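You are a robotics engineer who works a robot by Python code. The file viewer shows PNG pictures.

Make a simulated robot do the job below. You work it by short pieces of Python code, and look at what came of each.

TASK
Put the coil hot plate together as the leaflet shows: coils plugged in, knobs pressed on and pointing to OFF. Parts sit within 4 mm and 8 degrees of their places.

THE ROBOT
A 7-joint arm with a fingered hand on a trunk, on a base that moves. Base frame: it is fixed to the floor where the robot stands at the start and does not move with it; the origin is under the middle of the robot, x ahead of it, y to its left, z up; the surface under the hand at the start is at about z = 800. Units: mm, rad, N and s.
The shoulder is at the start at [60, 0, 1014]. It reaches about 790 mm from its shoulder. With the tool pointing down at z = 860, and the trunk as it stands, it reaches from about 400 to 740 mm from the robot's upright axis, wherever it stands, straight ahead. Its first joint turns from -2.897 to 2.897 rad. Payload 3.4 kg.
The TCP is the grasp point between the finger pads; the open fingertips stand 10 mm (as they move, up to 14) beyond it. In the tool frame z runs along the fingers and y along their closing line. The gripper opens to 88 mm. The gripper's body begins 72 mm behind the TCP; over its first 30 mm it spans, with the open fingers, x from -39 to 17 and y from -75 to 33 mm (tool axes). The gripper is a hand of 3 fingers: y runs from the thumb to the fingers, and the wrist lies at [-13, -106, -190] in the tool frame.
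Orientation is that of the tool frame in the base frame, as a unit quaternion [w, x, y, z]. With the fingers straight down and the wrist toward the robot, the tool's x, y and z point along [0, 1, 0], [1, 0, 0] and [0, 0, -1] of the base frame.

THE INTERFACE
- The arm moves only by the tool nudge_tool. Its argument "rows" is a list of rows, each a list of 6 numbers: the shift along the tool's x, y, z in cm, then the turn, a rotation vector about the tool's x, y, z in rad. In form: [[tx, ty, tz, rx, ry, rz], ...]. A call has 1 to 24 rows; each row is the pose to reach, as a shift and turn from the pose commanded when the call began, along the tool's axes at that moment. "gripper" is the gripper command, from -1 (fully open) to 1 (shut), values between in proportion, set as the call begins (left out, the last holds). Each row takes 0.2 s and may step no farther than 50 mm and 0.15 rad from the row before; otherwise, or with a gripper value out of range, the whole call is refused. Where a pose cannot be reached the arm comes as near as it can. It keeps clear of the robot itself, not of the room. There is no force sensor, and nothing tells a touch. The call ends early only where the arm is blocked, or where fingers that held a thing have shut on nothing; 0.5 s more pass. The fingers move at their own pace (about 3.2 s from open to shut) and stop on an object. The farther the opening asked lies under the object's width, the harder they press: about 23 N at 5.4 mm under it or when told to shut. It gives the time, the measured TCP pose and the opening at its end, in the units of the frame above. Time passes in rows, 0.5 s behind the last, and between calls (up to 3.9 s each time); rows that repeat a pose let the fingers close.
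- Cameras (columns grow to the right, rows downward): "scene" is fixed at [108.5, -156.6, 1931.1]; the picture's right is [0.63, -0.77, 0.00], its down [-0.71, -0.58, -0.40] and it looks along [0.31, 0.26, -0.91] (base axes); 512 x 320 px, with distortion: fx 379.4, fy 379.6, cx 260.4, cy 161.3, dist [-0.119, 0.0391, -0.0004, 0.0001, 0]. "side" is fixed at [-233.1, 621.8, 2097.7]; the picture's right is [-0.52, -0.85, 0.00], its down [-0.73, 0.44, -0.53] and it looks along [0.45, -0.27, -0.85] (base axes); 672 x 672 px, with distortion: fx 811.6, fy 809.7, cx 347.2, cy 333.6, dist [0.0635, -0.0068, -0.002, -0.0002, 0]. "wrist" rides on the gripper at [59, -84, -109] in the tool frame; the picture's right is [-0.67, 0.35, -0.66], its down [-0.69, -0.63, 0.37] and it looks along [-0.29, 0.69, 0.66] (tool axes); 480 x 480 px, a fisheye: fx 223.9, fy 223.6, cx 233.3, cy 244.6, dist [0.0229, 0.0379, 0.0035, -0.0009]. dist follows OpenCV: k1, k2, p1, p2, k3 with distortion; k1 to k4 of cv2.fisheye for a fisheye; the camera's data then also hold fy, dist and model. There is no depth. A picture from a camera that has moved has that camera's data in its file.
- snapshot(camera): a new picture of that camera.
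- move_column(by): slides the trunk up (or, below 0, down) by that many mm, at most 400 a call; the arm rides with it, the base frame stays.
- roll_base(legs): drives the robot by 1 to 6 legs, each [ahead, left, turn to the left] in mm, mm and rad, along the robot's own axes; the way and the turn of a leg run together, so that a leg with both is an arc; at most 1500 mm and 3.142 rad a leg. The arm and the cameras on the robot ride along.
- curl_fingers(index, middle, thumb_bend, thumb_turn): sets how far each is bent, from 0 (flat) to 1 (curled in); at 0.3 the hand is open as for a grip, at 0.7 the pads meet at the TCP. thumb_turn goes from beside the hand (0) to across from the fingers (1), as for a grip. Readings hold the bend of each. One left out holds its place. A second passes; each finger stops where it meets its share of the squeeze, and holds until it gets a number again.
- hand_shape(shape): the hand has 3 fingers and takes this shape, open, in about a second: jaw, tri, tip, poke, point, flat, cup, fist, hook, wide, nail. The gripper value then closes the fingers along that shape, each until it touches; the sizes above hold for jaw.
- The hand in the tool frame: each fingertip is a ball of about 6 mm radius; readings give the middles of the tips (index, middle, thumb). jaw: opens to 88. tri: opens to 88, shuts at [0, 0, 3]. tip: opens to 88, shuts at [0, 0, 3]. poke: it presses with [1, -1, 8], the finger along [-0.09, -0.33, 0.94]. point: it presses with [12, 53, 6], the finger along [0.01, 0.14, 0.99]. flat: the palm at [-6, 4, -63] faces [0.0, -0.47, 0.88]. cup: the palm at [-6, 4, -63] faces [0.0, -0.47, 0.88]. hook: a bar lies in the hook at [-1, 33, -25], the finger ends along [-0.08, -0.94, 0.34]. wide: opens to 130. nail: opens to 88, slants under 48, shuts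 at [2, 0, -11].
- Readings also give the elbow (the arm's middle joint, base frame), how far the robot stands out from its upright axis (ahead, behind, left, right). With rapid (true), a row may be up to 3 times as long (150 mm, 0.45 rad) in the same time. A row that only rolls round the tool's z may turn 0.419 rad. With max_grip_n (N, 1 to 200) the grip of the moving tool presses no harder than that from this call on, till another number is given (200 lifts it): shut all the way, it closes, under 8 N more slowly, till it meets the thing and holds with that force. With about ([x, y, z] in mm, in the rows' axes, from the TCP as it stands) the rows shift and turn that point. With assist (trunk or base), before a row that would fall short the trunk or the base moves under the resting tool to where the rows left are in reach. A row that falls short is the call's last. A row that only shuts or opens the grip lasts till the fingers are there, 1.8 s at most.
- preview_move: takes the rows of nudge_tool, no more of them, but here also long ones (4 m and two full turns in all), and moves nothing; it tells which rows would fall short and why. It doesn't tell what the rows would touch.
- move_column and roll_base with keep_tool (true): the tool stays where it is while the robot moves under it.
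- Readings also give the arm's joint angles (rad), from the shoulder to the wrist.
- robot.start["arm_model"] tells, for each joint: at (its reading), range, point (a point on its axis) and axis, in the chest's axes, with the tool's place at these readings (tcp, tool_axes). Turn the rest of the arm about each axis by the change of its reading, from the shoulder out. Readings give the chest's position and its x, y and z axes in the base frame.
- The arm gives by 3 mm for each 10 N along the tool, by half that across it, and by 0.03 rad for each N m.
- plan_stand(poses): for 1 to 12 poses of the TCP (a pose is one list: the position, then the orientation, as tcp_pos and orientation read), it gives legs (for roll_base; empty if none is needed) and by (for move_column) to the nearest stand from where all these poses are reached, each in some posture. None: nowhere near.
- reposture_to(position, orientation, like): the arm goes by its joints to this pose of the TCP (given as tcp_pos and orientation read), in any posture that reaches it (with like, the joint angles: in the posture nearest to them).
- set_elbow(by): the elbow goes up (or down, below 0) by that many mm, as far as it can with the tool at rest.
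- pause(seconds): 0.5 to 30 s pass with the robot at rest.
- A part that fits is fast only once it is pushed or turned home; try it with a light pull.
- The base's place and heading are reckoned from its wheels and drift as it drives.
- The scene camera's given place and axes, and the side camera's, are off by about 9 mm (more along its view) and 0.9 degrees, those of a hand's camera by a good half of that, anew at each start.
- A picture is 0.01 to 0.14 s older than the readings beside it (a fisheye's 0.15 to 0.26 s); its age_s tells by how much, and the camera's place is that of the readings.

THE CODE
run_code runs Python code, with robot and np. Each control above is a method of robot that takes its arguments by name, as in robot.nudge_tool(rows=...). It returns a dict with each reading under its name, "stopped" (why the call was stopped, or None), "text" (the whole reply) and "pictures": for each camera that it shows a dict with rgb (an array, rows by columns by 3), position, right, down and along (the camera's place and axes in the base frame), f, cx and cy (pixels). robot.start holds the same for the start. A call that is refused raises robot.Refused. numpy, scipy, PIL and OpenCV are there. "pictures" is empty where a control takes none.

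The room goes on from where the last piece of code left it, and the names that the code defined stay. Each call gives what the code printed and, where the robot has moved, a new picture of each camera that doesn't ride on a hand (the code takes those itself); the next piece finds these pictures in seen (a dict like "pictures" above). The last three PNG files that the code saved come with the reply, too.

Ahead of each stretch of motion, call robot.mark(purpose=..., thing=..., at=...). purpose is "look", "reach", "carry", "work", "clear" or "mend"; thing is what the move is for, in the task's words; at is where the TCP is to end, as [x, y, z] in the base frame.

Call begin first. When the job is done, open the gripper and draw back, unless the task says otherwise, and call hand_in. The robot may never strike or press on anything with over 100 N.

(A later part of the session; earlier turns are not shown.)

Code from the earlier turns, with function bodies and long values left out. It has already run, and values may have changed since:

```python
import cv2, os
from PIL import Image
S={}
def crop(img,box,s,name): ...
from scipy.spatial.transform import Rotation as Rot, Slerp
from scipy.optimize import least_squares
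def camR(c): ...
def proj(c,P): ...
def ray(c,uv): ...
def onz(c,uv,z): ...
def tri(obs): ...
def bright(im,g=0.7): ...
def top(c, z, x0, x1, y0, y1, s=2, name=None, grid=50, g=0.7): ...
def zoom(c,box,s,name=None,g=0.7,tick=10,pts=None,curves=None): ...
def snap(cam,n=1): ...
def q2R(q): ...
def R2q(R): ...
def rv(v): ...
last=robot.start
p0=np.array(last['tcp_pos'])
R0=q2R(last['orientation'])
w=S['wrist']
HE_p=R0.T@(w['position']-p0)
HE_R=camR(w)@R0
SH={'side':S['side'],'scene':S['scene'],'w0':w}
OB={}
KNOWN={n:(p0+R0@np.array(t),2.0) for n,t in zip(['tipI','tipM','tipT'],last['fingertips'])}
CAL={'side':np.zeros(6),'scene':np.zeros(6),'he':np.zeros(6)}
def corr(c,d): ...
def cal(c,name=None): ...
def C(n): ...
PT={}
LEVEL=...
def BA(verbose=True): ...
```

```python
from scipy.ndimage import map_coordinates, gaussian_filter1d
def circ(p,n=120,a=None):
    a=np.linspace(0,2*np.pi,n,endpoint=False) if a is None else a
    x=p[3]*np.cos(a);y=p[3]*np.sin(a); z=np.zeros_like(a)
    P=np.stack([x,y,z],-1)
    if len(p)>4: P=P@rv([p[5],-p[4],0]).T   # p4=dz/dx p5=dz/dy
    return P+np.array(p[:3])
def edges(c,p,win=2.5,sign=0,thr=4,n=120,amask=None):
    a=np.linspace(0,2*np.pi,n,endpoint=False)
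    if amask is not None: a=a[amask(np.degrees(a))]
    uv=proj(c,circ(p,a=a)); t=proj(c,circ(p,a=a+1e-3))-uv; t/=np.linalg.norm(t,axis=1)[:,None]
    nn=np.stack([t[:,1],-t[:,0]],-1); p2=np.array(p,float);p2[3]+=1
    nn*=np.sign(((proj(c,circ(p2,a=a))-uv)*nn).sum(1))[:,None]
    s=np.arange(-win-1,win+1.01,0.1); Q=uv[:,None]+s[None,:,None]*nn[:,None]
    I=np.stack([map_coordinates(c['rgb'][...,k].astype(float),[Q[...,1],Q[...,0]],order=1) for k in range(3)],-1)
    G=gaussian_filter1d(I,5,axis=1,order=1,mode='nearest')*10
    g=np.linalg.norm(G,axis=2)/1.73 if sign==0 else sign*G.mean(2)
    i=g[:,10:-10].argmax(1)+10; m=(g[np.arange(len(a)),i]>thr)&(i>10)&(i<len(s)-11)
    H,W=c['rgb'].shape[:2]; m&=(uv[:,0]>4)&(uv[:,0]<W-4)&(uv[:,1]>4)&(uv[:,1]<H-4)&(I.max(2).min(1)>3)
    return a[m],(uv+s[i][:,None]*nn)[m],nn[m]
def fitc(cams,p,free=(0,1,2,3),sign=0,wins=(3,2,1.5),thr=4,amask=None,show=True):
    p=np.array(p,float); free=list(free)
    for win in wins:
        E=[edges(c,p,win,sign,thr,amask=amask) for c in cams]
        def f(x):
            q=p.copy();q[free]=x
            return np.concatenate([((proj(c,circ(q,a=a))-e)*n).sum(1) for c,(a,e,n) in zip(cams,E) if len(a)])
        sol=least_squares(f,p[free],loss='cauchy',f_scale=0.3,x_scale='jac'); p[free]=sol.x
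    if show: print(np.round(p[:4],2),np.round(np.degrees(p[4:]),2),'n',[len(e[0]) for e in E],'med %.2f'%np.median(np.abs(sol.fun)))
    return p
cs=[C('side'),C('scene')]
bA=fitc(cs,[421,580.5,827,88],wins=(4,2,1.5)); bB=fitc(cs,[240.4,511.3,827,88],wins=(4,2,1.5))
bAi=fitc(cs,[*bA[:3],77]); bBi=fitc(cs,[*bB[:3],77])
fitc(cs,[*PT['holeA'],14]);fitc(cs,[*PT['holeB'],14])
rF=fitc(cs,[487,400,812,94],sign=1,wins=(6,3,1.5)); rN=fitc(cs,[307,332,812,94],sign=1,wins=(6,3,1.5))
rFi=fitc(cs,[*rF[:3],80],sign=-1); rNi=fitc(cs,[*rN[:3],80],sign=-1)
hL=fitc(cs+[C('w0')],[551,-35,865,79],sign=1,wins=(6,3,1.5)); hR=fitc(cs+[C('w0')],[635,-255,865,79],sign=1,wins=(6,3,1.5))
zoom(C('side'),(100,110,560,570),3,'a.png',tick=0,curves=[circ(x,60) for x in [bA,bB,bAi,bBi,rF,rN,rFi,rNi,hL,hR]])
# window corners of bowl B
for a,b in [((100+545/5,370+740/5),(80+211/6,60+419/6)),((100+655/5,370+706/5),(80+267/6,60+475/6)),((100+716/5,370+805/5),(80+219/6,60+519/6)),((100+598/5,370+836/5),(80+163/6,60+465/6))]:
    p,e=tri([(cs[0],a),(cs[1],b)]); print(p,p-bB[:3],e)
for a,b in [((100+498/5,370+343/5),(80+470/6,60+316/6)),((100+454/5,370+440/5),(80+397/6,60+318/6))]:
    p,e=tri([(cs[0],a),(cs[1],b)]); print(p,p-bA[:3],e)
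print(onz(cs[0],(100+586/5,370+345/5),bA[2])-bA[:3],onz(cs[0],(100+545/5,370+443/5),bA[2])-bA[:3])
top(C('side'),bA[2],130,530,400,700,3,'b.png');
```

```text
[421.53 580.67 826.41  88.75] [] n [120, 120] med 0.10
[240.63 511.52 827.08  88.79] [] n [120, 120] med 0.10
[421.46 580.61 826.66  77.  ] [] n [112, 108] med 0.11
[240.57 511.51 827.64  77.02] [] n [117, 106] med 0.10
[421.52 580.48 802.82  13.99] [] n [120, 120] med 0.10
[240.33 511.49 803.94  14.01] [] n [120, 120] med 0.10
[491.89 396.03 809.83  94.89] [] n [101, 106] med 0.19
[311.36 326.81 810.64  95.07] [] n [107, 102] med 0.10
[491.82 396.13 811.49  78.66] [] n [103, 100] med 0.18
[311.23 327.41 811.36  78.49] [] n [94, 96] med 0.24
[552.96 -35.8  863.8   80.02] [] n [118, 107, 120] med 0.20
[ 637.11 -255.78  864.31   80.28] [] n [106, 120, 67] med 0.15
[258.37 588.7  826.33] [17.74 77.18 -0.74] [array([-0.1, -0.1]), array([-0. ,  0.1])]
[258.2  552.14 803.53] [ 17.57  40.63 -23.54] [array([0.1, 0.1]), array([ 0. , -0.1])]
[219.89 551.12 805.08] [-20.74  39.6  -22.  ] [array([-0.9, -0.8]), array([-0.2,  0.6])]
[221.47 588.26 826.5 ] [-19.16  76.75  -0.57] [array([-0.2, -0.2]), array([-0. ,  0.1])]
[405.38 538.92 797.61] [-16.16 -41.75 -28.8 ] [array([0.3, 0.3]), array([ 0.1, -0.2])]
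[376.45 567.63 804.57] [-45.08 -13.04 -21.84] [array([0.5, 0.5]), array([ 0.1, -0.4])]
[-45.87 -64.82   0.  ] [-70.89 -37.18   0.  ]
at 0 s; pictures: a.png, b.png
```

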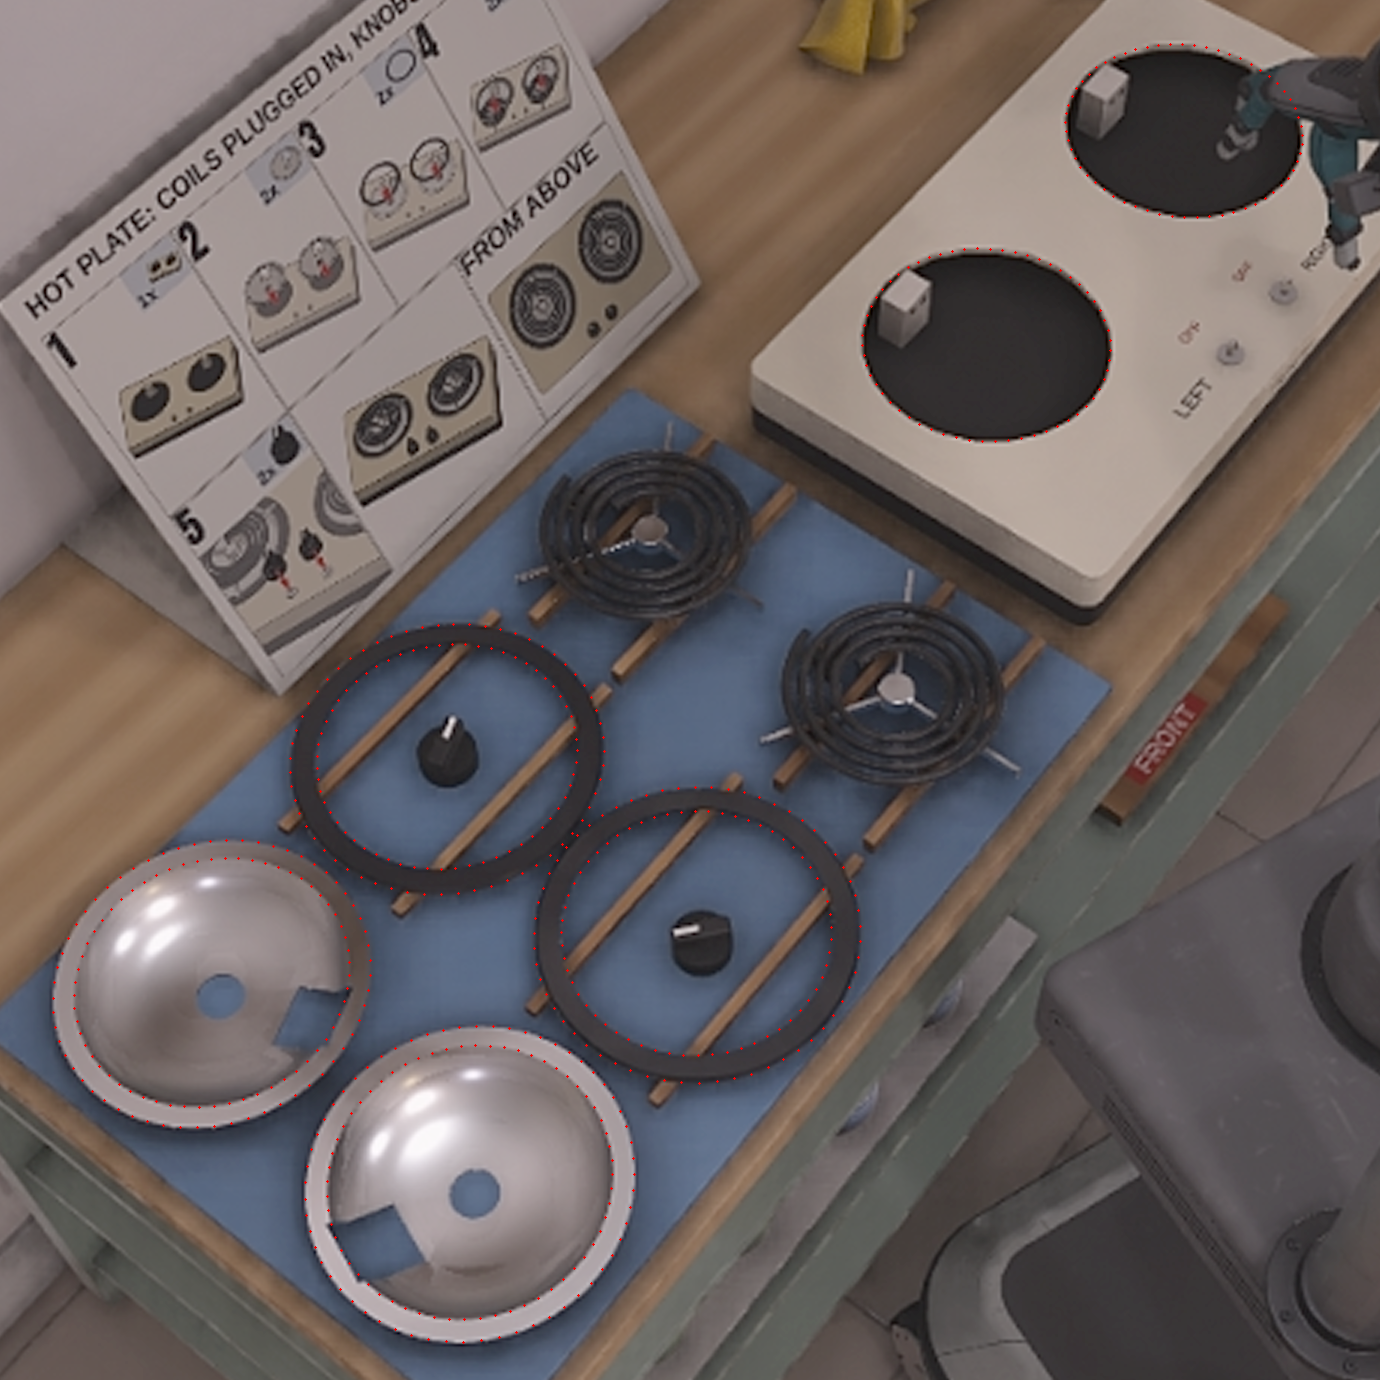

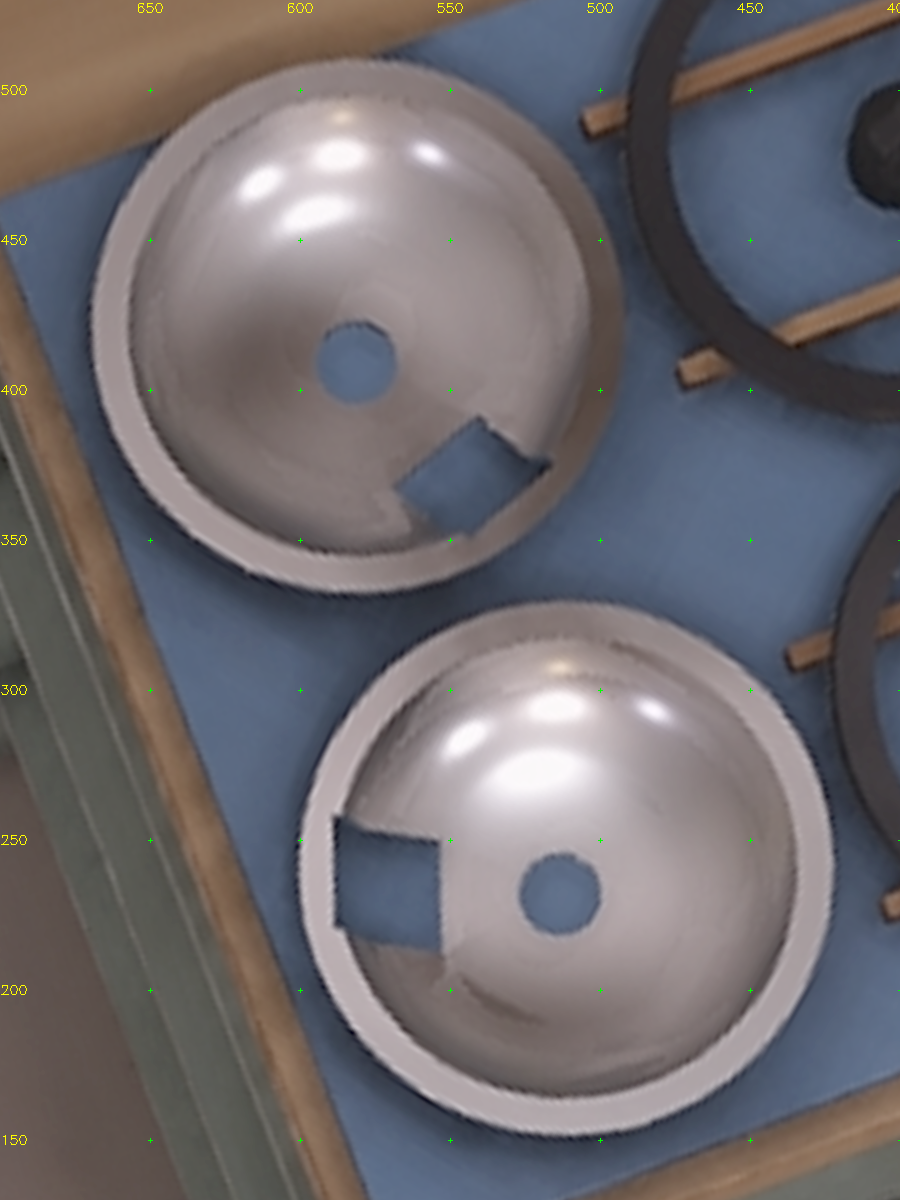

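```python
def plane(c,o,ex,ey,xr,yr,s=8,grid=10,g=0.7,name=None):
    xs=xr[0]+np.arange(int((xr[1]-xr[0])*s))/s; ys=yr[1]-np.arange(int((yr[1]-yr[0])*s))/s
    X,Y=np.meshgrid(xs,ys); P=np.array(o)+X[...,None]*np.array(ex)+Y[...,None]*np.array(ey)
    uv=proj(c,P).astype(np.float32); im=bright(cv2.remap(c['rgb'],uv[...,0],uv[...,1],cv2.INTER_CUBIC),g).copy()
    if grid:
        for x in np.arange(np.ceil(xr[0]/grid)*grid,xr[1],grid):
            cv2.putText(im,str(int(x)),(int((x-xr[0])*s)-8,12),0,0.4,(255,255,0),1)
            for y in np.arange(np.ceil(yr[0]/grid)*grid,yr[1],grid):
                cv2.circle(im,(int(round((x-xr[0])*s)),int(round((yr[1]-y)*s))),1,(0,255,0),-1)
        for y in np.arange(np.ceil(yr[0]/grid)*grid,yr[1],grid): cv2.putText(im,str(int(y)),(0,int((yr[1]-y)*s)+4),0,0.4,(255,255,0),1)
    if name: Image.fromarray(im).save(name)
    return im
def dirv(deg): return np.array([np.cos(np.radians(deg)),np.sin(np.radians(deg)),0.])
Z=np.array([0,0,1.])
def save(im,n): Image.fromarray(im).save(n)
ims=[plane(C('side'),bA[:3]+18.6*dirv(-138.9+90),dirv(-138.9),Z,(20,100),(-35,10)),
plane(C('side'),bB[:3]+18.6*dirv(.6),dirv(90.6),Z,(20,100),(-35,10))]
save(np.vstack(ims),'a.png')
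AM=robot.start['arm_model']; AT=np.array(AM['at']);RG=np.array(AM['range']);AP=np.array(AM['point']);AX=np.array(AM['axis']);AX/=np.linalg.norm(AX,axis=1)[:,None]
chest=np.array(last['chest position'])
def fk(q,ch=None,full=False):
    ch=chest if ch is None else ch
    R=np.eye(3);t=np.zeros(3);pts=[];axs=[]
    for i in range(7):
        pts.append(R@AP[i]+t+ch);axs.append(R@AX[i])
        Ri=cv2.Rodrigues(AX[i]*(q[i]-AT[i]))[0]; t=t+R@(AP[i]-Ri@AP[i]); R=R@Ri
    p=R@np.array(AM['tcp'])+t+ch; RR=R@np.array(AM['tool_axes']).T
    return (p,RR,np.array(pts),np.array(axs)) if full else (p,RR)
QM=RG.mean(1);QW=(RG[:,1]-RG[:,0])/2
def ik(p,R,q,ch=None,it=60):
    q=np.array(q,float)
    for k in range(it):
        pp,RR,pts,axs=fk(q,ch,True)
        e=np.concatenate([(p-pp)/300,cv2.Rodrigues(R@RR.T)[0].ravel()])
        J=np.vstack([np.cross(axs,pp-pts).T/300,axs.T])
        Ji=J.T@np.linalg.inv(J@J.T+1e-3*np.eye(6))
        dq=Ji@e+((np.eye(7)-Ji@J)@(-0.2*((q-QM)/QW)**5) if k<it-15 else 0)
        q=np.clip(q+dq*min(1,0.3/np.abs(dq).max()),RG[:,0],RG[:,1])
    return q,np.linalg.norm(e)*300
def Rz(deg): return rv([0,0,np.radians(deg)])
RD=np.array([[0,1,0],[1,0,0],[0,0,-1.]]).T
def tool(yaw,pitch=0,roll=0): return Rz(yaw)@RD@rv([np.radians(pitch),0,0])@rv([0,np.radians(roll),0])
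print(fk(last['joint angles']))
HD=20.9
for nm,b,wd,h in [('A->L',bA,-138.9,hL),('A->R',bA,-138.9,hR),('B->L',bB,90.6,hL),('B->R',bB,90.6,hR)]:
    print(nm)
    for yaw in range(-120,241,30):
      for sg in [-1,1]:
        y2=yaw+HD-wd
        q1,e1=ik(b[:3]+sg*82*dirv(yaw),tool(yaw),AT+[-.9,0,0,0,0,0,0],chest+[0,0,80]); q2,e2=ik(h[:3]+sg*82*dirv(y2)+10*Z,tool(y2),AT,chest+[0,0,80])
        if e1<2 or e2<2: print(yaw,sg,round((y2+180)%360-180),q1,round(e1),q2,round(e2),'OK' if e1<2 and e2<2 else '')
```

```text
(array([ 416.74, -124.05, 1073.13]), array([[-0.,  1., -0.],
       [ 1.,  0., -0.],
       [-0., -0., -1.]]))
A->L
-120 -1 40 [-0.99  1.36  0.23  0.52 -0.29  1.64  3.  ] 260 [ 0.1   0.65 -0.39  1.88  1.31  0.82 -2.12] 0 
-120 1 40 [-1.03  1.61  0.36  0.11 -0.4   2.01  2.96] 139 [-0.03  0.9  -0.23  1.36  1.1   0.69 -1.59] 0 
-90 -1 70 [-1.14  1.53  0.16  0.22 -0.43  1.72  2.67] 234 [ 0.32  0.91 -0.2   1.34  0.89  1.18 -2.15] 0 
-90 1 70 [-1.06  1.65  0.21  0.03 -0.53  1.94  2.58] 114 [-0.01  0.95 -0.21  1.27  0.99  1.02 -1.91] 0 
-60 1 100 [-1.06  1.5  -0.01  0.33 -0.5   1.59  2.15] 105 [ 0.08  0.99 -0.05  1.18  0.69  1.27 -2.17] 0 
-30 1 130 [-1.11  1.46 -0.27  0.44 -0.33  1.23  1.71] 94 [ 0.24  1.04  0.27  1.12  0.23  1.46 -2.39] 0 
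0 1 160 [-1.15  1.51 -0.52  0.4  -0.02  0.93  1.21] 87 [ 0.42  1.13  0.65  1.11 -0.32  1.65 -2.62] 0 
30 -1 -170 [-1.41  1.17 -0.44  1.1  -0.1   0.43  0.89] 0 [-0.02  1.58  0.29  0.03 -0.41  2.01  2.95] 86 
30 1 -170 [-1.1   1.68 -0.73  0.12  0.39  0.81  0.64] 95 [-0.35  1.12 -0.7   1.16  0.39  1.66  2.66] 0 
60 -1 -140 [-1.13  1.05 -0.24  1.26  0.81  0.26 -0.7 ] 0 [-0.15  1.58  0.22  0.07 -0.56  2.01  2.55] 57 
60 1 -140 [-1.09  1.72 -0.7   0.07  0.75  0.75 -0.06] 116 [-0.22  0.99 -0.39  1.25 -0.11  1.42  2.41] 0 
code9:39: RuntimeWarning: divide by zero encountered in scalar divide
  q=np.clip(q+dq*min(1,0.3/np.abs(dq).max()),RG[:,0],RG[:,1])
90 -1 -110 [-0.91  1.26 -0.23  0.86  1.    0.74 -1.35] 0 [-0.3   1.3  -0.13  0.61 -0.4   1.62  2.22] 0 OK
90 1 -110 [-1.08  1.68 -0.45  0.09  0.89  0.88 -0.77] 121 [-0.11  0.91 -0.2   1.34 -0.49  1.17  2.15] 0 
120 -1 -80 [-0.84  1.49 -0.35  0.43  1.05  1.21 -1.65] 61 [-0.29  0.84  0.03  1.46 -0.76  1.1   2.16] 0 
120 1 -80 [-1.06  1.61 -0.32  0.18  0.94  1.1  -1.34] 117 [-0.16  0.87 -0.27  1.43 -0.6   0.83  1.8 ] 0 
150 -1 -50 [-0.84  1.48 -0.39  0.4   1.02  1.49 -2.03] 145 [-0.12  0.57  0.17  1.96 -1.22  0.72  2.13] 0 
150 1 -50 [-1.07  1.46 -0.3   0.44  0.96  1.35 -1.86] 120 [-0.34  0.91 -0.55  1.48 -0.19  0.43  1.1 ] 0 
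180 -1 -20 [-0.88  1.46 -0.44  0.39  0.97  1.69 -2.35] 216 [-0.72  0.52 -0.71  2.24 -0.19 -0.09  0.73] 0 
180 1 -20 [-0.99  1.65 -0.38  0.04  0.93  1.73 -2.13] 123 [-0.25  0.88 -0.46  1.48  0.5   0.24 -0.05] 0 
210 -1 10 [-0.95  1.43 -0.51  0.4   0.9   1.82 -2.66] 272 [-0.26  0.49 -0.55  2.21  1.88  0.46 -2.09] 0 
210 1 10 [-1.02  1.6  -0.46  0.13  0.77  1.93 -2.66] 128 [-0.04  0.86 -0.21  1.44  0.98  0.35 -1.07] 0 
240 -1 40 [-0.99  1.36  0.23  0.52 -0.29  1.64  3.  ] 260 [ 0.1   0.65 -0.39  1.88  1.31  0.82 -2.12] 0 
240 1 40 [-1.03  1.61  0.36  0.11 -0.4   2.01  2.96] 139 [-0.03  0.9  -0.23  1.36  1.1   0.69 -1.59] 0 
A->R
30 -1 -170 [-1.41  1.17 -0.44  1.1  -0.1   0.43  0.89] 0 [ 0.24  1.55 -0.08  0.08 -0.21  1.95  2.53] 197 
60 -1 -140 [-1.13  1.05 -0.24  1.26  0.81  0.26 -0.7 ] 0 [ 0.16  1.58 -0.16  0.06 -0.29  1.83  2.19] 138 
90 -1 -110 [-0.91  1.26 -0.23  0.86  1.    0.74 -1.35] 0 [ 0.11  1.6  -0.26  0.03 -0.33  1.62  1.8 ] 57 
120 -1 -80 [-0.84  1.49 -0.35  0.43  1.05  1.21 -1.65] 61 [-0.09  1.15 -0.46  0.96 -0.26  0.92  1.47] 0 
150 -1 -50 [-0.84  1.48 -0.39  0.4   1.02  1.49 -2.03] 145 [-0.21  0.93 -0.66  1.51  0.24  0.32  0.58] 0 
180 -1 -20 [-0.88  1.46 -0.44  0.39  0.97  1.69 -2.35] 216 [ 0.25  0.78 -0.3   1.61  1.11  0.26 -1.06] 0 
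210 -1 10 [-0.95  1.43 -0.51  0.4   0.9   1.82 -2.66] 272 [ 0.39  0.96 -0.41  1.3   1.24  0.79 -1.6 ] 0 
B->L
-120 1 170 [-1.44  1.56 -0.92  0.44  0.99  1.96  3.  ] 53 [ 0.47  1.17  0.78  1.12 -0.52  1.72 -2.71] 0 
-90 1 -160 [-1.36  1.4  -0.3   0.6   0.09  1.77  2.77] 0 [-0.31  1.07 -0.59  1.19  0.21  1.58  2.57] 0 OK
-60 1 -130 [-1.33  1.29 -0.11  0.79 -0.35  1.53  2.41] 0 [-0.17  0.96 -0.3   1.28 -0.27  1.34  2.33] 0 OK
-30 -1 -100 [-1.46  1.5   0.42  0.4  -0.97  1.64  2.21] 23 [-0.34  1.09 -0.11  1.   -0.49  1.39  2.19] 0 
-30 1 -100 [-1.27  1.2   0.01  0.95 -0.68  1.25  2.11] 0 [-0.11  0.89 -0.19  1.38 -0.57  1.07  2.05] 0 OK
0 -1 -70 [-1.38  1.07  0.33  1.25 -1.08  1.15  2.17] 0 [-0.24  0.73  0.1   1.66 -0.92  0.97  2.15] 0 OK
0 1 -70 [-1.3   1.14 -0.07  1.06 -0.75  0.89  1.75] 0 [-0.22  0.88 -0.37  1.45 -0.53  0.68  1.62] 0 OK
30 -1 -40 [-1.14  0.84  0.45  1.78 -1.54  0.79  2.15] 0 [-0.08  0.5   0.15  2.09 -1.4   0.56  2.12] 0 OK
30 1 -40 [-1.44  1.14 -0.34  1.12 -0.35  0.48  1.11] 0 [-0.35  0.92 -0.59  1.48  0.06  0.33  0.72] 0 OK
60 -1 -10 [-1.44  0.67 -0.16  2.02  0.46 -0.18 -0.18] 0 [ 0.03  0.39 -0.03  2.27  0.36 -0.17 -0.26] 0 OK
60 1 -10 [-1.39  1.14 -0.3   1.11  0.33  0.29  0.01] 0 [-0.16  0.86 -0.35  1.47  0.7   0.24 -0.46] 0 OK
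90 -1 20 [-1.26  0.72 -0.26  1.93  1.81  0.45 -2.14] 0 [-0.09  0.52 -0.46  2.12  1.64  0.58 -2.09] 0 OK
90 1 20 [-1.26  1.15 -0.13  1.04  0.8   0.44 -0.97] 0 [-0.02  0.87 -0.2   1.42  1.05  0.46 -1.29] 0 OK
120 -1 50 [-1.01  0.91 -0.15  1.52  1.14  0.8  -2.03] 0 [ 0.18  0.73 -0.34  1.71  1.16  0.95 -2.13] 0 OK
120 1 50 [-1.25  1.22 -0.14  0.92  0.94  0.78 -1.49] 0 [-0.03  0.92 -0.24  1.33  1.09  0.82 -1.71] 0 OK
150 -1 80 [-0.93  1.31 -0.11  0.73  0.77  1.31 -2.01] 0 [ 0.37  1.04 -0.12  1.09  0.75  1.32 -2.16] 0 OK
150 1 80 [-1.23  1.3  -0.12  0.76  0.85  1.14 -1.81] 0 [ 0.01  0.97 -0.18  1.23  0.91  1.12 -2.  ] 0 OK
180 1 110 [-1.2   1.4  -0.02  0.57  0.62  1.47 -2.1 ] 0 [ 0.13  1.    0.05  1.15  0.55  1.34 -2.25] 0 OK
210 1 140 [-1.2   1.5   0.11  0.39  0.3   1.76 -2.45] 0 [ 0.3   1.06  0.4   1.11  0.04  1.53 -2.47] 0 OK
240 1 170 [-1.44  1.56 -0.92  0.44  0.99  1.96  3.  ] 53 [ 0.47  1.17  0.78  1.12 -0.52  1.72 -2.71] 0 
B->R
-90 1 -160 [-1.36  1.4  -0.3   0.6   0.09  1.77  2.77] 0 [ 0.34  1.34 -0.11  0.5  -0.31  1.72  2.4 ] 59 
-60 1 -130 [-1.33  1.29 -0.11  0.79 -0.35  1.53  2.41] 0 [ 0.35  1.54 -0.31  0.15 -0.27  1.63  1.88] 51 
-30 1 -100 [-1.27  1.2   0.01  0.95 -0.68  1.25  2.11] 0 [ 0.36  1.59 -0.61  0.06  0.    1.35  1.43] 39 
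0 -1 -70 [-1.38  1.07  0.33  1.25 -1.08  1.15  2.17] 0 [-0.16  1.04 -0.55  1.22 -0.18  0.67  1.28] 0 OK
0 1 -70 [-1.3   1.14 -0.07  1.06 -0.75  0.89  1.75] 0 [ 0.34  1.59 -0.91  0.14  0.42  1.02  0.93] 35 
30 -1 -40 [-1.14  0.84  0.45  1.78 -1.54  0.79  2.15] 0 [-0.1   0.86 -0.57  1.59  0.57  0.22  0.  ] 0 OK
30 1 -40 [-1.44  1.14 -0.34  1.12 -0.35  0.48  1.11] 0 [ 0.39  1.63 -0.96  0.06  0.77  0.87  0.33] 38 
60 -1 -10 [-1.44  0.67 -0.16  2.02  0.46 -0.18 -0.18] 0 [ 0.31  0.81 -0.32  1.55  1.24  0.42 -1.36] 0 OK
60 1 -10 [-1.39  1.14 -0.3   1.11  0.33  0.29  0.01] 0 [ 0.4   1.62 -0.74  0.06  0.97  0.87 -0.37] 49 
90 -1 20 [-1.26  0.72 -0.26  1.93  1.81  0.45 -2.14] 0 [ 0.47  1.08 -0.41  1.08  1.17  0.97 -1.65] 0 OK
90 1 20 [-1.26  1.15 -0.13  1.04  0.8   0.44 -0.97] 0 [ 0.4   1.59 -0.53  0.11  1.07  1.06 -0.99] 58 
120 -1 50 [-1.01  0.91 -0.15  1.52  1.14  0.8  -2.03] 0 [ 0.59  1.39 -0.49  0.48  1.16  1.43 -1.83] 43 
120 1 50 [-1.25  1.22 -0.14  0.92  0.94  0.78 -1.49] 0 [ 0.36  1.46 -0.45  0.33  1.13  1.3  -1.55] 64 
150 -1 80 [-0.93  1.31 -0.11  0.73  0.77  1.31 -2.01] 0 [ 0.55  1.39 -0.56  0.48  1.12  1.66 -2.23] 124 
150 1 80 [-1.23  1.3  -0.12  0.76  0.85  1.14 -1.81] 0 [ 0.33  1.37 -0.44  0.5   1.05  1.53 -2.04] 67 
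180 1 110 [-1.2   1.4  -0.02  0.57  0.62  1.47 -2.1 ] 0 [ 0.44  1.58 -0.53  0.04  1.02  1.92 -2.3 ] 75 
210 1 140 [-1.2   1.5   0.11  0.39  0.3   1.76 -2.45] 0 [ 0.39  1.55 -0.6   0.12  0.78  2.01 -2.88] 73
at 0 s; pictures: a.png
```

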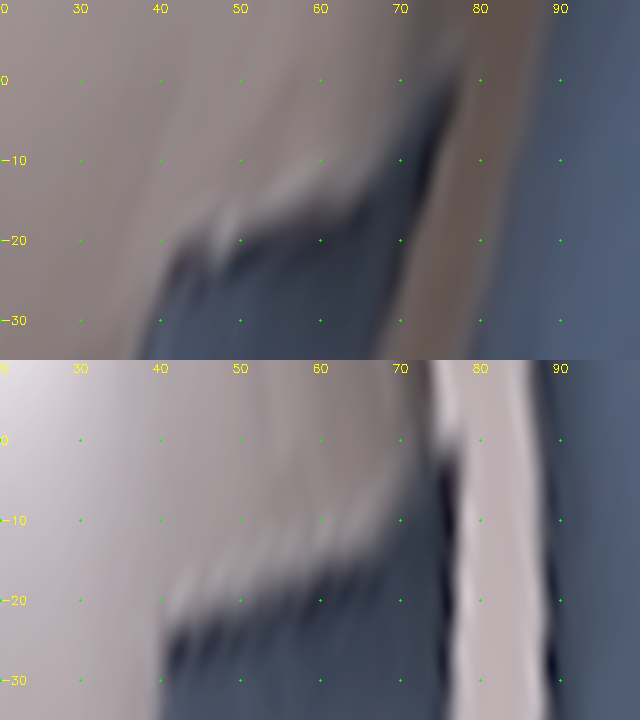

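```python
U=dirv(HD);V=dirv(HD+90)
def uvz(p): p=np.asarray(p); return np.stack([p@U,p@V,p[...,2]],-1)
def W(u,v,z): return u*U+v*V+z*Z
zoom(C('side'),(280,280,672,672),3,'a.png',g=0.55,tick=20)
zoom(C('scene'),(80,160,380,320),4.5,'b.png',g=0.55,tick=20)
zoom(C('w0'),(0,280,240,480),4,'c.png',g=0.55,tick=20);
```

```text
at 0 s; pictures: a.png, b.png, c.png
```

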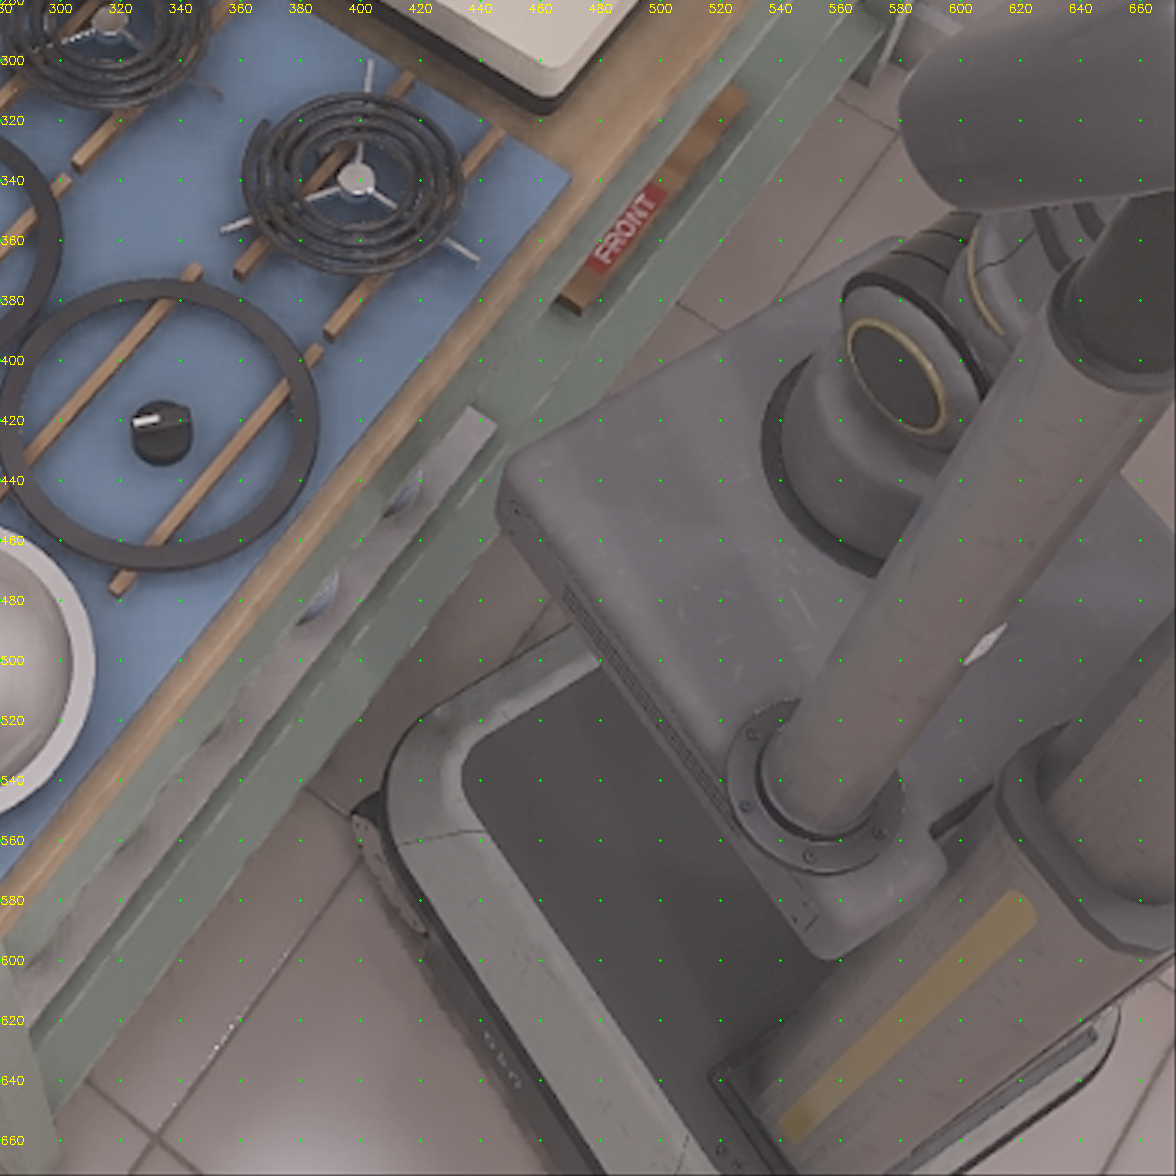

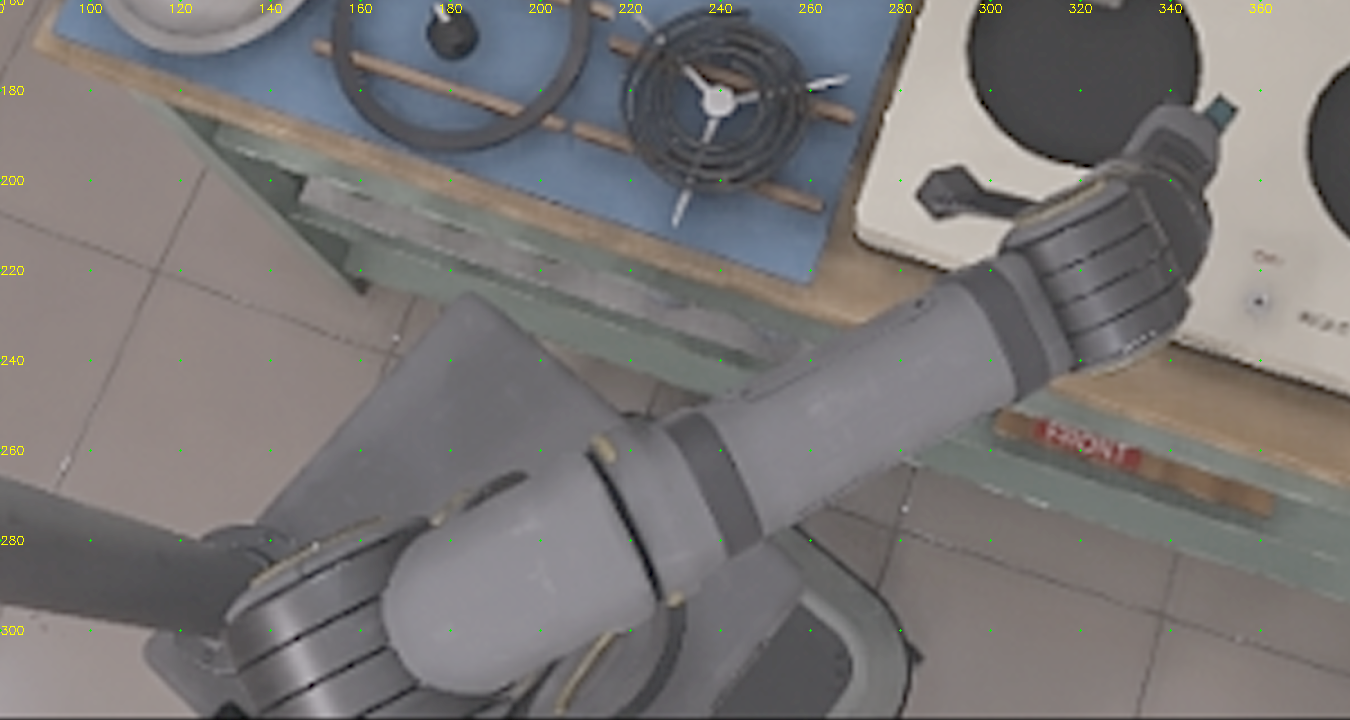

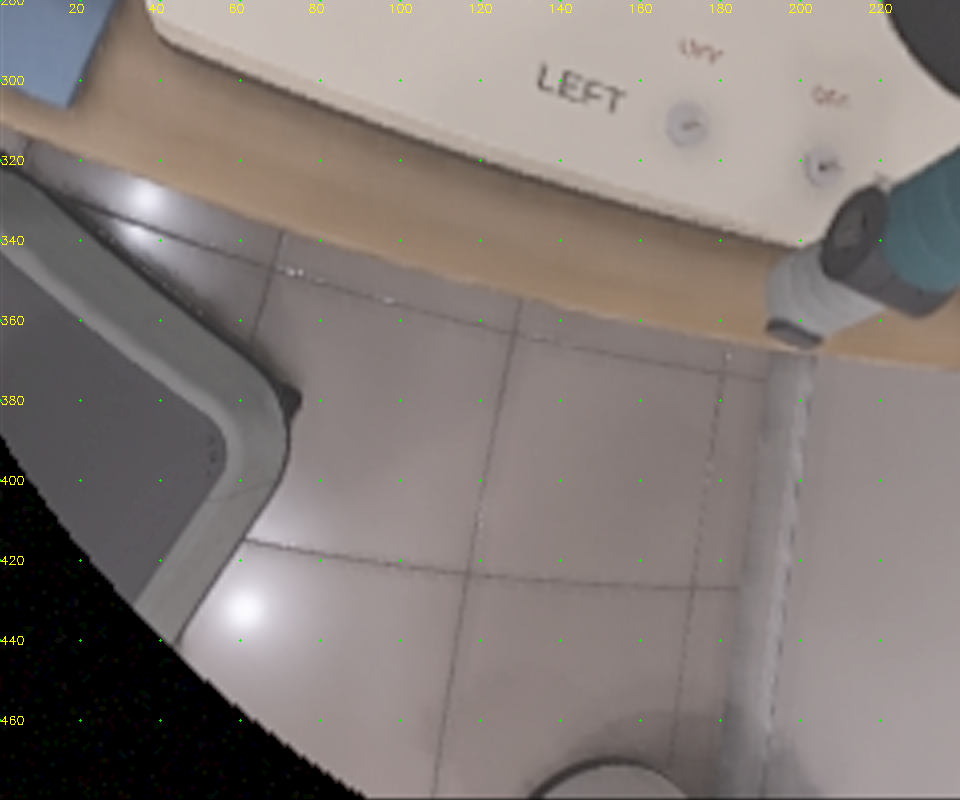

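```python
def sd_(x,y): return (C('side'),(280+x/3,280+y/3))
def sc_(x,y): return (C('scene'),(80+x/4.5,160+y/4.5))
for n,o in dict(carr=[sd_(508,462),sc_(467,292)],front=[sd_(625,228),sc_(1085,443)],strip=[sd_(497,425),sc_(812,372)],wheelR=[sc_(922,660),(C('w0'),(75.5,380))],shelf=[sd_(575,315),sc_(993,430)]).items():
    p,e=tri(o); print(n,p,uvz(p),e)
print(uvz(onz(*sc_(33,45),800)), onz(*sd_(350,812),60),uvz(onz(*sd_(350,812),60)))
print('bin',onz(C('w0'),(155,470),300),onz(C('w0'),(155,470),0),'wall',uvz(onz(C('w0'),(186,426),0)))
print('shelf corner', [uvz(onz(C('side'),(65,115),z)) for z in (1300,1400,1500,1600)])
print('wall',uvz(onz(C('side'),(120,290),799)))
def reach(p,R,bx,by,bh,dz,q0):
    Rb=Rz(bh); pl=Rb.T@(p-[bx,by,0]); return ik(pl,Rb.T@R,q0,np.array([0,0,chest[2]+dz]))
import warnings; warnings.filterwarnings('ignore')
for bu,bv,bh in [(0,0,0),(30,-50,20.9),(30,-30,20.9),(30,-80,20.9)]:
  b=W(bu,bv,0)
  for dz in (0,90):
    for t in (15,22):
        print(bu,bv,bh,dz,t)
        for nm,p,R,q0 in [('Apick',bA[:3]+83*dirv(-138.9),tool(41.1,t),AT+[-.6,0,0,0,0,0,0]),('AplaceL',hL[:3]+83*U+15*Z,tool(200.9,t),[0,1,-.5,1.2,0,1.6,2.6]),('AplaceL',hL[:3]+83*U+15*Z,tool(200.9,t),[.6,1,.5,1.2,0,1.6,-2.6]),
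                      ('Bpick',bB[:3]+83*dirv(90.6),tool(90.6,-t),[-1,1,0,1,.8,.4,-1]),('BplaceR',hR[:3]+83*U+15*Z,tool(20.9,-t),[.5,1,0,1,.8,.4,-1])]:
            q,e=reach(p,R,b[0],b[1],bh,dz,q0); print('   ',nm,q,round(e))
print(tool(0,15))
```

```text
carr [171.84 180.33 845.18] [224.87 107.16 845.18] [array([-0., -0.]), array([-0.,  0.])]
front [ 456.07 -201.46  345.88] [ 354.19 -350.9   345.88] [array([0.2, 0.1]), array([ 0. , -0.1])]
strip [334.95  24.19 432.53] [321.54 -96.89 432.53] [array([-0.3, -0.3]), array([-0.1,  0.2])]
wheelR [ 229.83 -210.5    50.46] [ 139.61 -278.64   50.46] [array([0.1, 0. ]), array([-0.1, -0. ])]
shelf [ 417.57 -127.2   325.07] [ 344.71 -267.79  325.07] [array([0.6, 0.4]), array([ 0.1, -0.4])]
[297.68 495.15 800.  ] [230.51 201.77  60.  ] [287.33 106.27  60.  ]
bin [  93.08 -607.99  300.  ] [  11.57 -793.23    0.  ] wall [ -30.15 -895.55    0.  ]
shelf corner [array([ 829.07,  234.59, 1300.  ]), array([ 725.67,  288.56, 1400.  ]), array([ 622.28,  342.53, 1500.  ]), array([ 518.89,  396.49, 1600.  ])]
wall [908.58 222.99 799.  ]
0 0 0 0 15
    Apick [-1.04  1.08  0.05  0.82 -0.22  0.88  0.45] 0
    AplaceL [-0.04  1.43 -0.39  0.03  0.26  2.01  2.76] 41
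    AplaceL [-0.04  1.42  0.66  0.03 -0.78  2.01 -3.  ] 121
    Bpick [-0.84  0.94  0.48  1.38  0.82  0.12 -1.39] 0
    BplaceR [ 0.51  1.32  0.06  0.4   0.77  0.92 -1.21] 21
0 0 0 0 22
    Apick [-1.04  1.39  0.05  0.24 -0.14  1.26  0.36] 1
    AplaceL [-0.03  1.42 -0.42  0.03  0.33  1.92  2.77] 20
    AplaceL [-0.02  1.42  0.92  0.04 -1.01  1.94 -3.  ] 111
    Bpick [-0.54  1.13  0.9   1.47  0.61 -0.09 -1.53] 0
    BplaceR [ 0.54  1.49  0.14  0.14  0.8   0.96 -1.23] 10
0 0 0 90 15
    Apick [-1.07  1.27 -0.02  0.77 -0.17  0.74  0.46] 0
    AplaceL [-0.05  1.57 -0.37  0.03  0.25  1.87  2.79] 38
    AplaceL [-0.03  1.57  0.64  0.03 -0.77  1.88 -3.  ] 119
    Bpick [-0.72  1.27  0.7   1.29  0.64 -0.03 -1.51] 0
    BplaceR [ 0.52  1.42  0.08  0.5   0.88  0.78 -1.41] 25
0 0 0 90 22
    Apick [-1.05  1.51  0.01  0.31 -0.11  1.07  0.37] 3
    AplaceL [-0.03  1.57 -0.42  0.03  0.33  1.77  2.79] 15
    AplaceL [ 0.07  1.54  1.12  0.2  -1.19  1.76 -3.  ] 85
    Bpick [-0.52  1.45  0.97  1.36  0.28 -0.15 -1.48] 0
    BplaceR [ 0.53  1.7   0.12  0.03  0.88  0.9  -1.35] 17
30 -50 20.9 0 15
    Apick [-0.88  1.05 -0.2   0.89  0.02  0.86  0.44] 0
    AplaceL [ 0.25  1.37 -0.62  0.16  0.47  2.    2.77] 4
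    AplaceL [ 0.44  1.38  1.18  0.29 -1.21  2.01 -3.  ] 100
    Bpick [-0.59  0.93  0.44  1.39  0.86  0.06 -1.35] 0
    BplaceR [ 0.98  1.09  0.19  0.83  0.78  0.79 -1.38] 0
30 -50 20.9 0 22
    Apick [-0.81  1.24 -0.18  0.53  0.07  1.14  0.4 ] 0
    AplaceL [ 0.    1.13 -0.84  0.77  0.61  1.68  2.6 ] 0
    AplaceL [ 0.72  1.32  1.35  0.77 -1.23  1.87 -3.  ] 34
    Bpick [-0.27  1.11  0.89  1.48  0.59 -0.17 -1.45] 0
    BplaceR [ 1.1   1.08  0.36  0.95  0.86  0.7  -1.58] 0
30 -50 20.9 90 15
    Apick [-0.9   1.25 -0.28  0.85  0.12  0.72  0.43] 0
    AplaceL [ 0.19  1.46 -0.66  0.32  0.52  1.78  2.75] 0
    AplaceL [ 0.51  1.52  1.23  0.41 -1.28  1.86 -3.  ] 79
    Bpick [-0.44  1.26  0.69  1.3   0.64 -0.1  -1.44] 0
    BplaceR [ 1.    1.28  0.26  0.78  0.8   0.69 -1.53] 0
30 -50 20.9 90 22
    Apick [-0.82  1.44 -0.23  0.45  0.13  1.02  0.41] 0
    AplaceL [-0.03  1.27 -0.85  0.84  0.7   1.51  2.57] 0
    AplaceL [ 0.75  1.44  1.26  0.84 -1.25  1.69 -3.  ] 25
    Bpick [-0.26  1.42  0.93  1.37  0.24 -0.23 -1.35] 0
    BplaceR [ 1.12  1.3   0.45  0.88  0.84  0.62 -1.73] 0
30 -30 20.9 0 15
    Apick [-0.87  0.98 -0.22  1.03  0.03  0.79  0.41] 0
    AplaceL [ 0.32  1.42 -0.56  0.05  0.41  2.01  2.76] 10
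    AplaceL [ 0.44  1.39  1.15  0.22 -1.23  2.01 -3.  ] 94
    Bpick [-0.46  0.91  0.56  1.49  0.84  0.01 -1.42] 0
    BplaceR [ 0.96  1.21  0.14  0.59  0.76  0.89 -1.31] 0
30 -30 20.9 0 22
    Apick [-0.82  1.11 -0.2   0.76  0.09  1.03  0.36] 0
    AplaceL [ 0.09  1.16 -0.78  0.68  0.57  1.7   2.59] 0
    AplaceL [ 0.72  1.35  1.39  0.69 -1.3   1.89 -3.  ] 55
    Bpick [-0.17  1.12  0.95  1.57  0.55 -0.19 -1.46] 0
    BplaceR [ 1.06  1.17  0.3   0.77  0.84  0.78 -1.51] 0
30 -30 20.9 90 15
    Apick [-0.9   1.18 -0.29  0.99  0.16  0.65  0.37] 0
    AplaceL [ 0.29  1.54 -0.61  0.13  0.47  1.85  2.76] 6
    AplaceL [ 0.45  1.54  1.14  0.25 -1.23  1.87 -3.  ] 103
    Bpick [-0.34  1.25  0.76  1.4   0.57 -0.14 -1.45] 0
    BplaceR [ 0.96  1.42  0.18  0.5   0.79  0.81 -1.43] 0
30 -30 20.9 90 22
    Apick [-0.83  1.3  -0.24  0.72  0.16  0.89  0.35] 0
    AplaceL [ 0.05  1.3  -0.81  0.76  0.66  1.53  2.57] 0
    AplaceL [ 0.75  1.48  1.31  0.77 -1.32  1.72 -3.  ] 44
    Bpick [-0.18  1.41  0.96  1.46  0.19 -0.26 -1.34] 0
    BplaceR [ 1.07  1.39  0.36  0.67  0.85  0.73 -1.65] 0
30 -80 20.9 0 15
    Apick [-0.88  1.22 -0.18  0.58 -0.01  1.    0.49] 0
    AplaceL [ 0.07  1.24 -0.73  0.47  0.53  1.89  2.74] 0
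    AplaceL [ 0.5   1.35  1.25  0.49 -1.2   2.   -3.  ] 54
    Bpick [-0.77  0.98  0.24  1.23  0.87  0.14 -1.21] 0
    BplaceR [ 1.    0.97  0.25  1.06  0.81  0.67 -1.45] 0
30 -80 20.9 0 22
    Apick [-0.8   1.51 -0.17  0.03  0.06  1.35  0.45] 15
    AplaceL [-0.11  1.1  -0.9   0.87  0.65  1.66  2.61] 0
    AplaceL [ 0.71  1.25  1.25  0.87 -1.09  1.81 -3.  ] 10
    Bpick [-0.43  1.12  0.77  1.34  0.67 -0.11 -1.43] 0
    BplaceR [ 1.15  0.98  0.46  1.16  0.88  0.59 -1.65] 0
30 -80 20.9 90 15
    Apick [-0.89  1.43 -0.25  0.5   0.07  0.89  0.5 ] 0
    AplaceL [ 0.02  1.37 -0.78  0.59  0.62  1.7   2.72] 0
    AplaceL [ 0.55  1.48  1.21  0.6  -1.21  1.83 -3.  ] 40
    Bpick [-0.62  1.27  0.52  1.12  0.76 -0.01 -1.4 ] 0
    BplaceR [ 1.05  1.17  0.36  1.03  0.81  0.56 -1.61] 0
30 -80 20.9 90 22
    Apick [-0.82  1.58 -0.23  0.18  0.11  1.14  0.46] 19
    AplaceL [-0.13  1.26 -0.9   0.93  0.75  1.5   2.58] 0
    AplaceL [ 0.72  1.37  1.16  0.93 -1.12  1.63 -3.  ] 4
    Bpick [-0.39  1.43  0.89  1.21  0.33 -0.19 -1.36] 0
    BplaceR [ 1.21  1.23  0.59  1.1   0.82  0.49 -1.81] 0
[[ 0.    0.97 -0.26]
 [ 1.    0.    0.  ]
 [ 0.   -0.26 -0.97]]
at 0 s; pictures: none, as the robot has not moved
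```

```python
def show(r):
    global last
    last=r
    print({k:r[k] for k in ['stopped','time_s','tcp_pos','orientation','grip_width','bend','fingertips','joint angles','robot x, y, heading','chest position'] if k in r})
    extra=[l for l in r['text'].split('\n') if l.split(':')[0] not in r]
    if extra: print(extra)
pB=bB[:3]+83*dirv(90.6)
robot.mark(purpose='reach',thing='drip bowl',at=pB.round().tolist())
r=robot.roll_base(legs=[[65,-49,float(np.radians(HD))]]); show(r)
print(r['pictures'].keys(), r['chest axes'])
SH['w1']=snap('wrist',3)
print({k:v for k,v in SH['w1'].items() if k!='rgb'})
zoom(C('w1'),(0,0,480,480),2.5,'a.png',tick=0,pts=[PT[n] for n in PT if not n.startswith('tip')]);
```

```text
{'stopped': None, 'time_s': 1.4, 'tcp_pos': [508.1, -5.4, 1071.6], 'orientation': [0.0, 0.569, 0.822, 0.0], 'grip_width': 87.7, 'bend': [0.3, 0.3, 0.3, 0.97], 'fingertips': [[4.8, 48.6, 1.3], [-8.6, 50.0, 3.0], [0.0, -50.1, 0.8]], 'joint angles': [-0.051, -0.264, -0.464, 1.953, 0.187, 0.84, -0.518], 'robot x, y, heading': [74.2, -35.9, 0.36], 'chest position': [74.0, -35.1, 1013.8]}
dict_keys([]) [[0.936, 0.3521, 0.0], [-0.3521, 0.936, 0.0003], [0.0001, -0.0003, 1.0]]
{'position': array([ 408.2,   20. , 1182.2]), 'right': array([ 0.56, -0.51,  0.66]), 'down': array([-0.35, -0.86, -0.37]), 'along': array([ 0.75, -0.02, -0.66]), 'f': 223.9, 'cx': 233.3, 'cy': 244.6, 'fy': 223.6, 'dist': array([ 0.02,  0.04,  0.  , -0.  ]), 'model': 'fisheye', 'age_s': 0.217, '_r': {'stopped': None, 'text': 'taken', 'taken': ''}}
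at 1 s; pictures: scene, side, a.png
```

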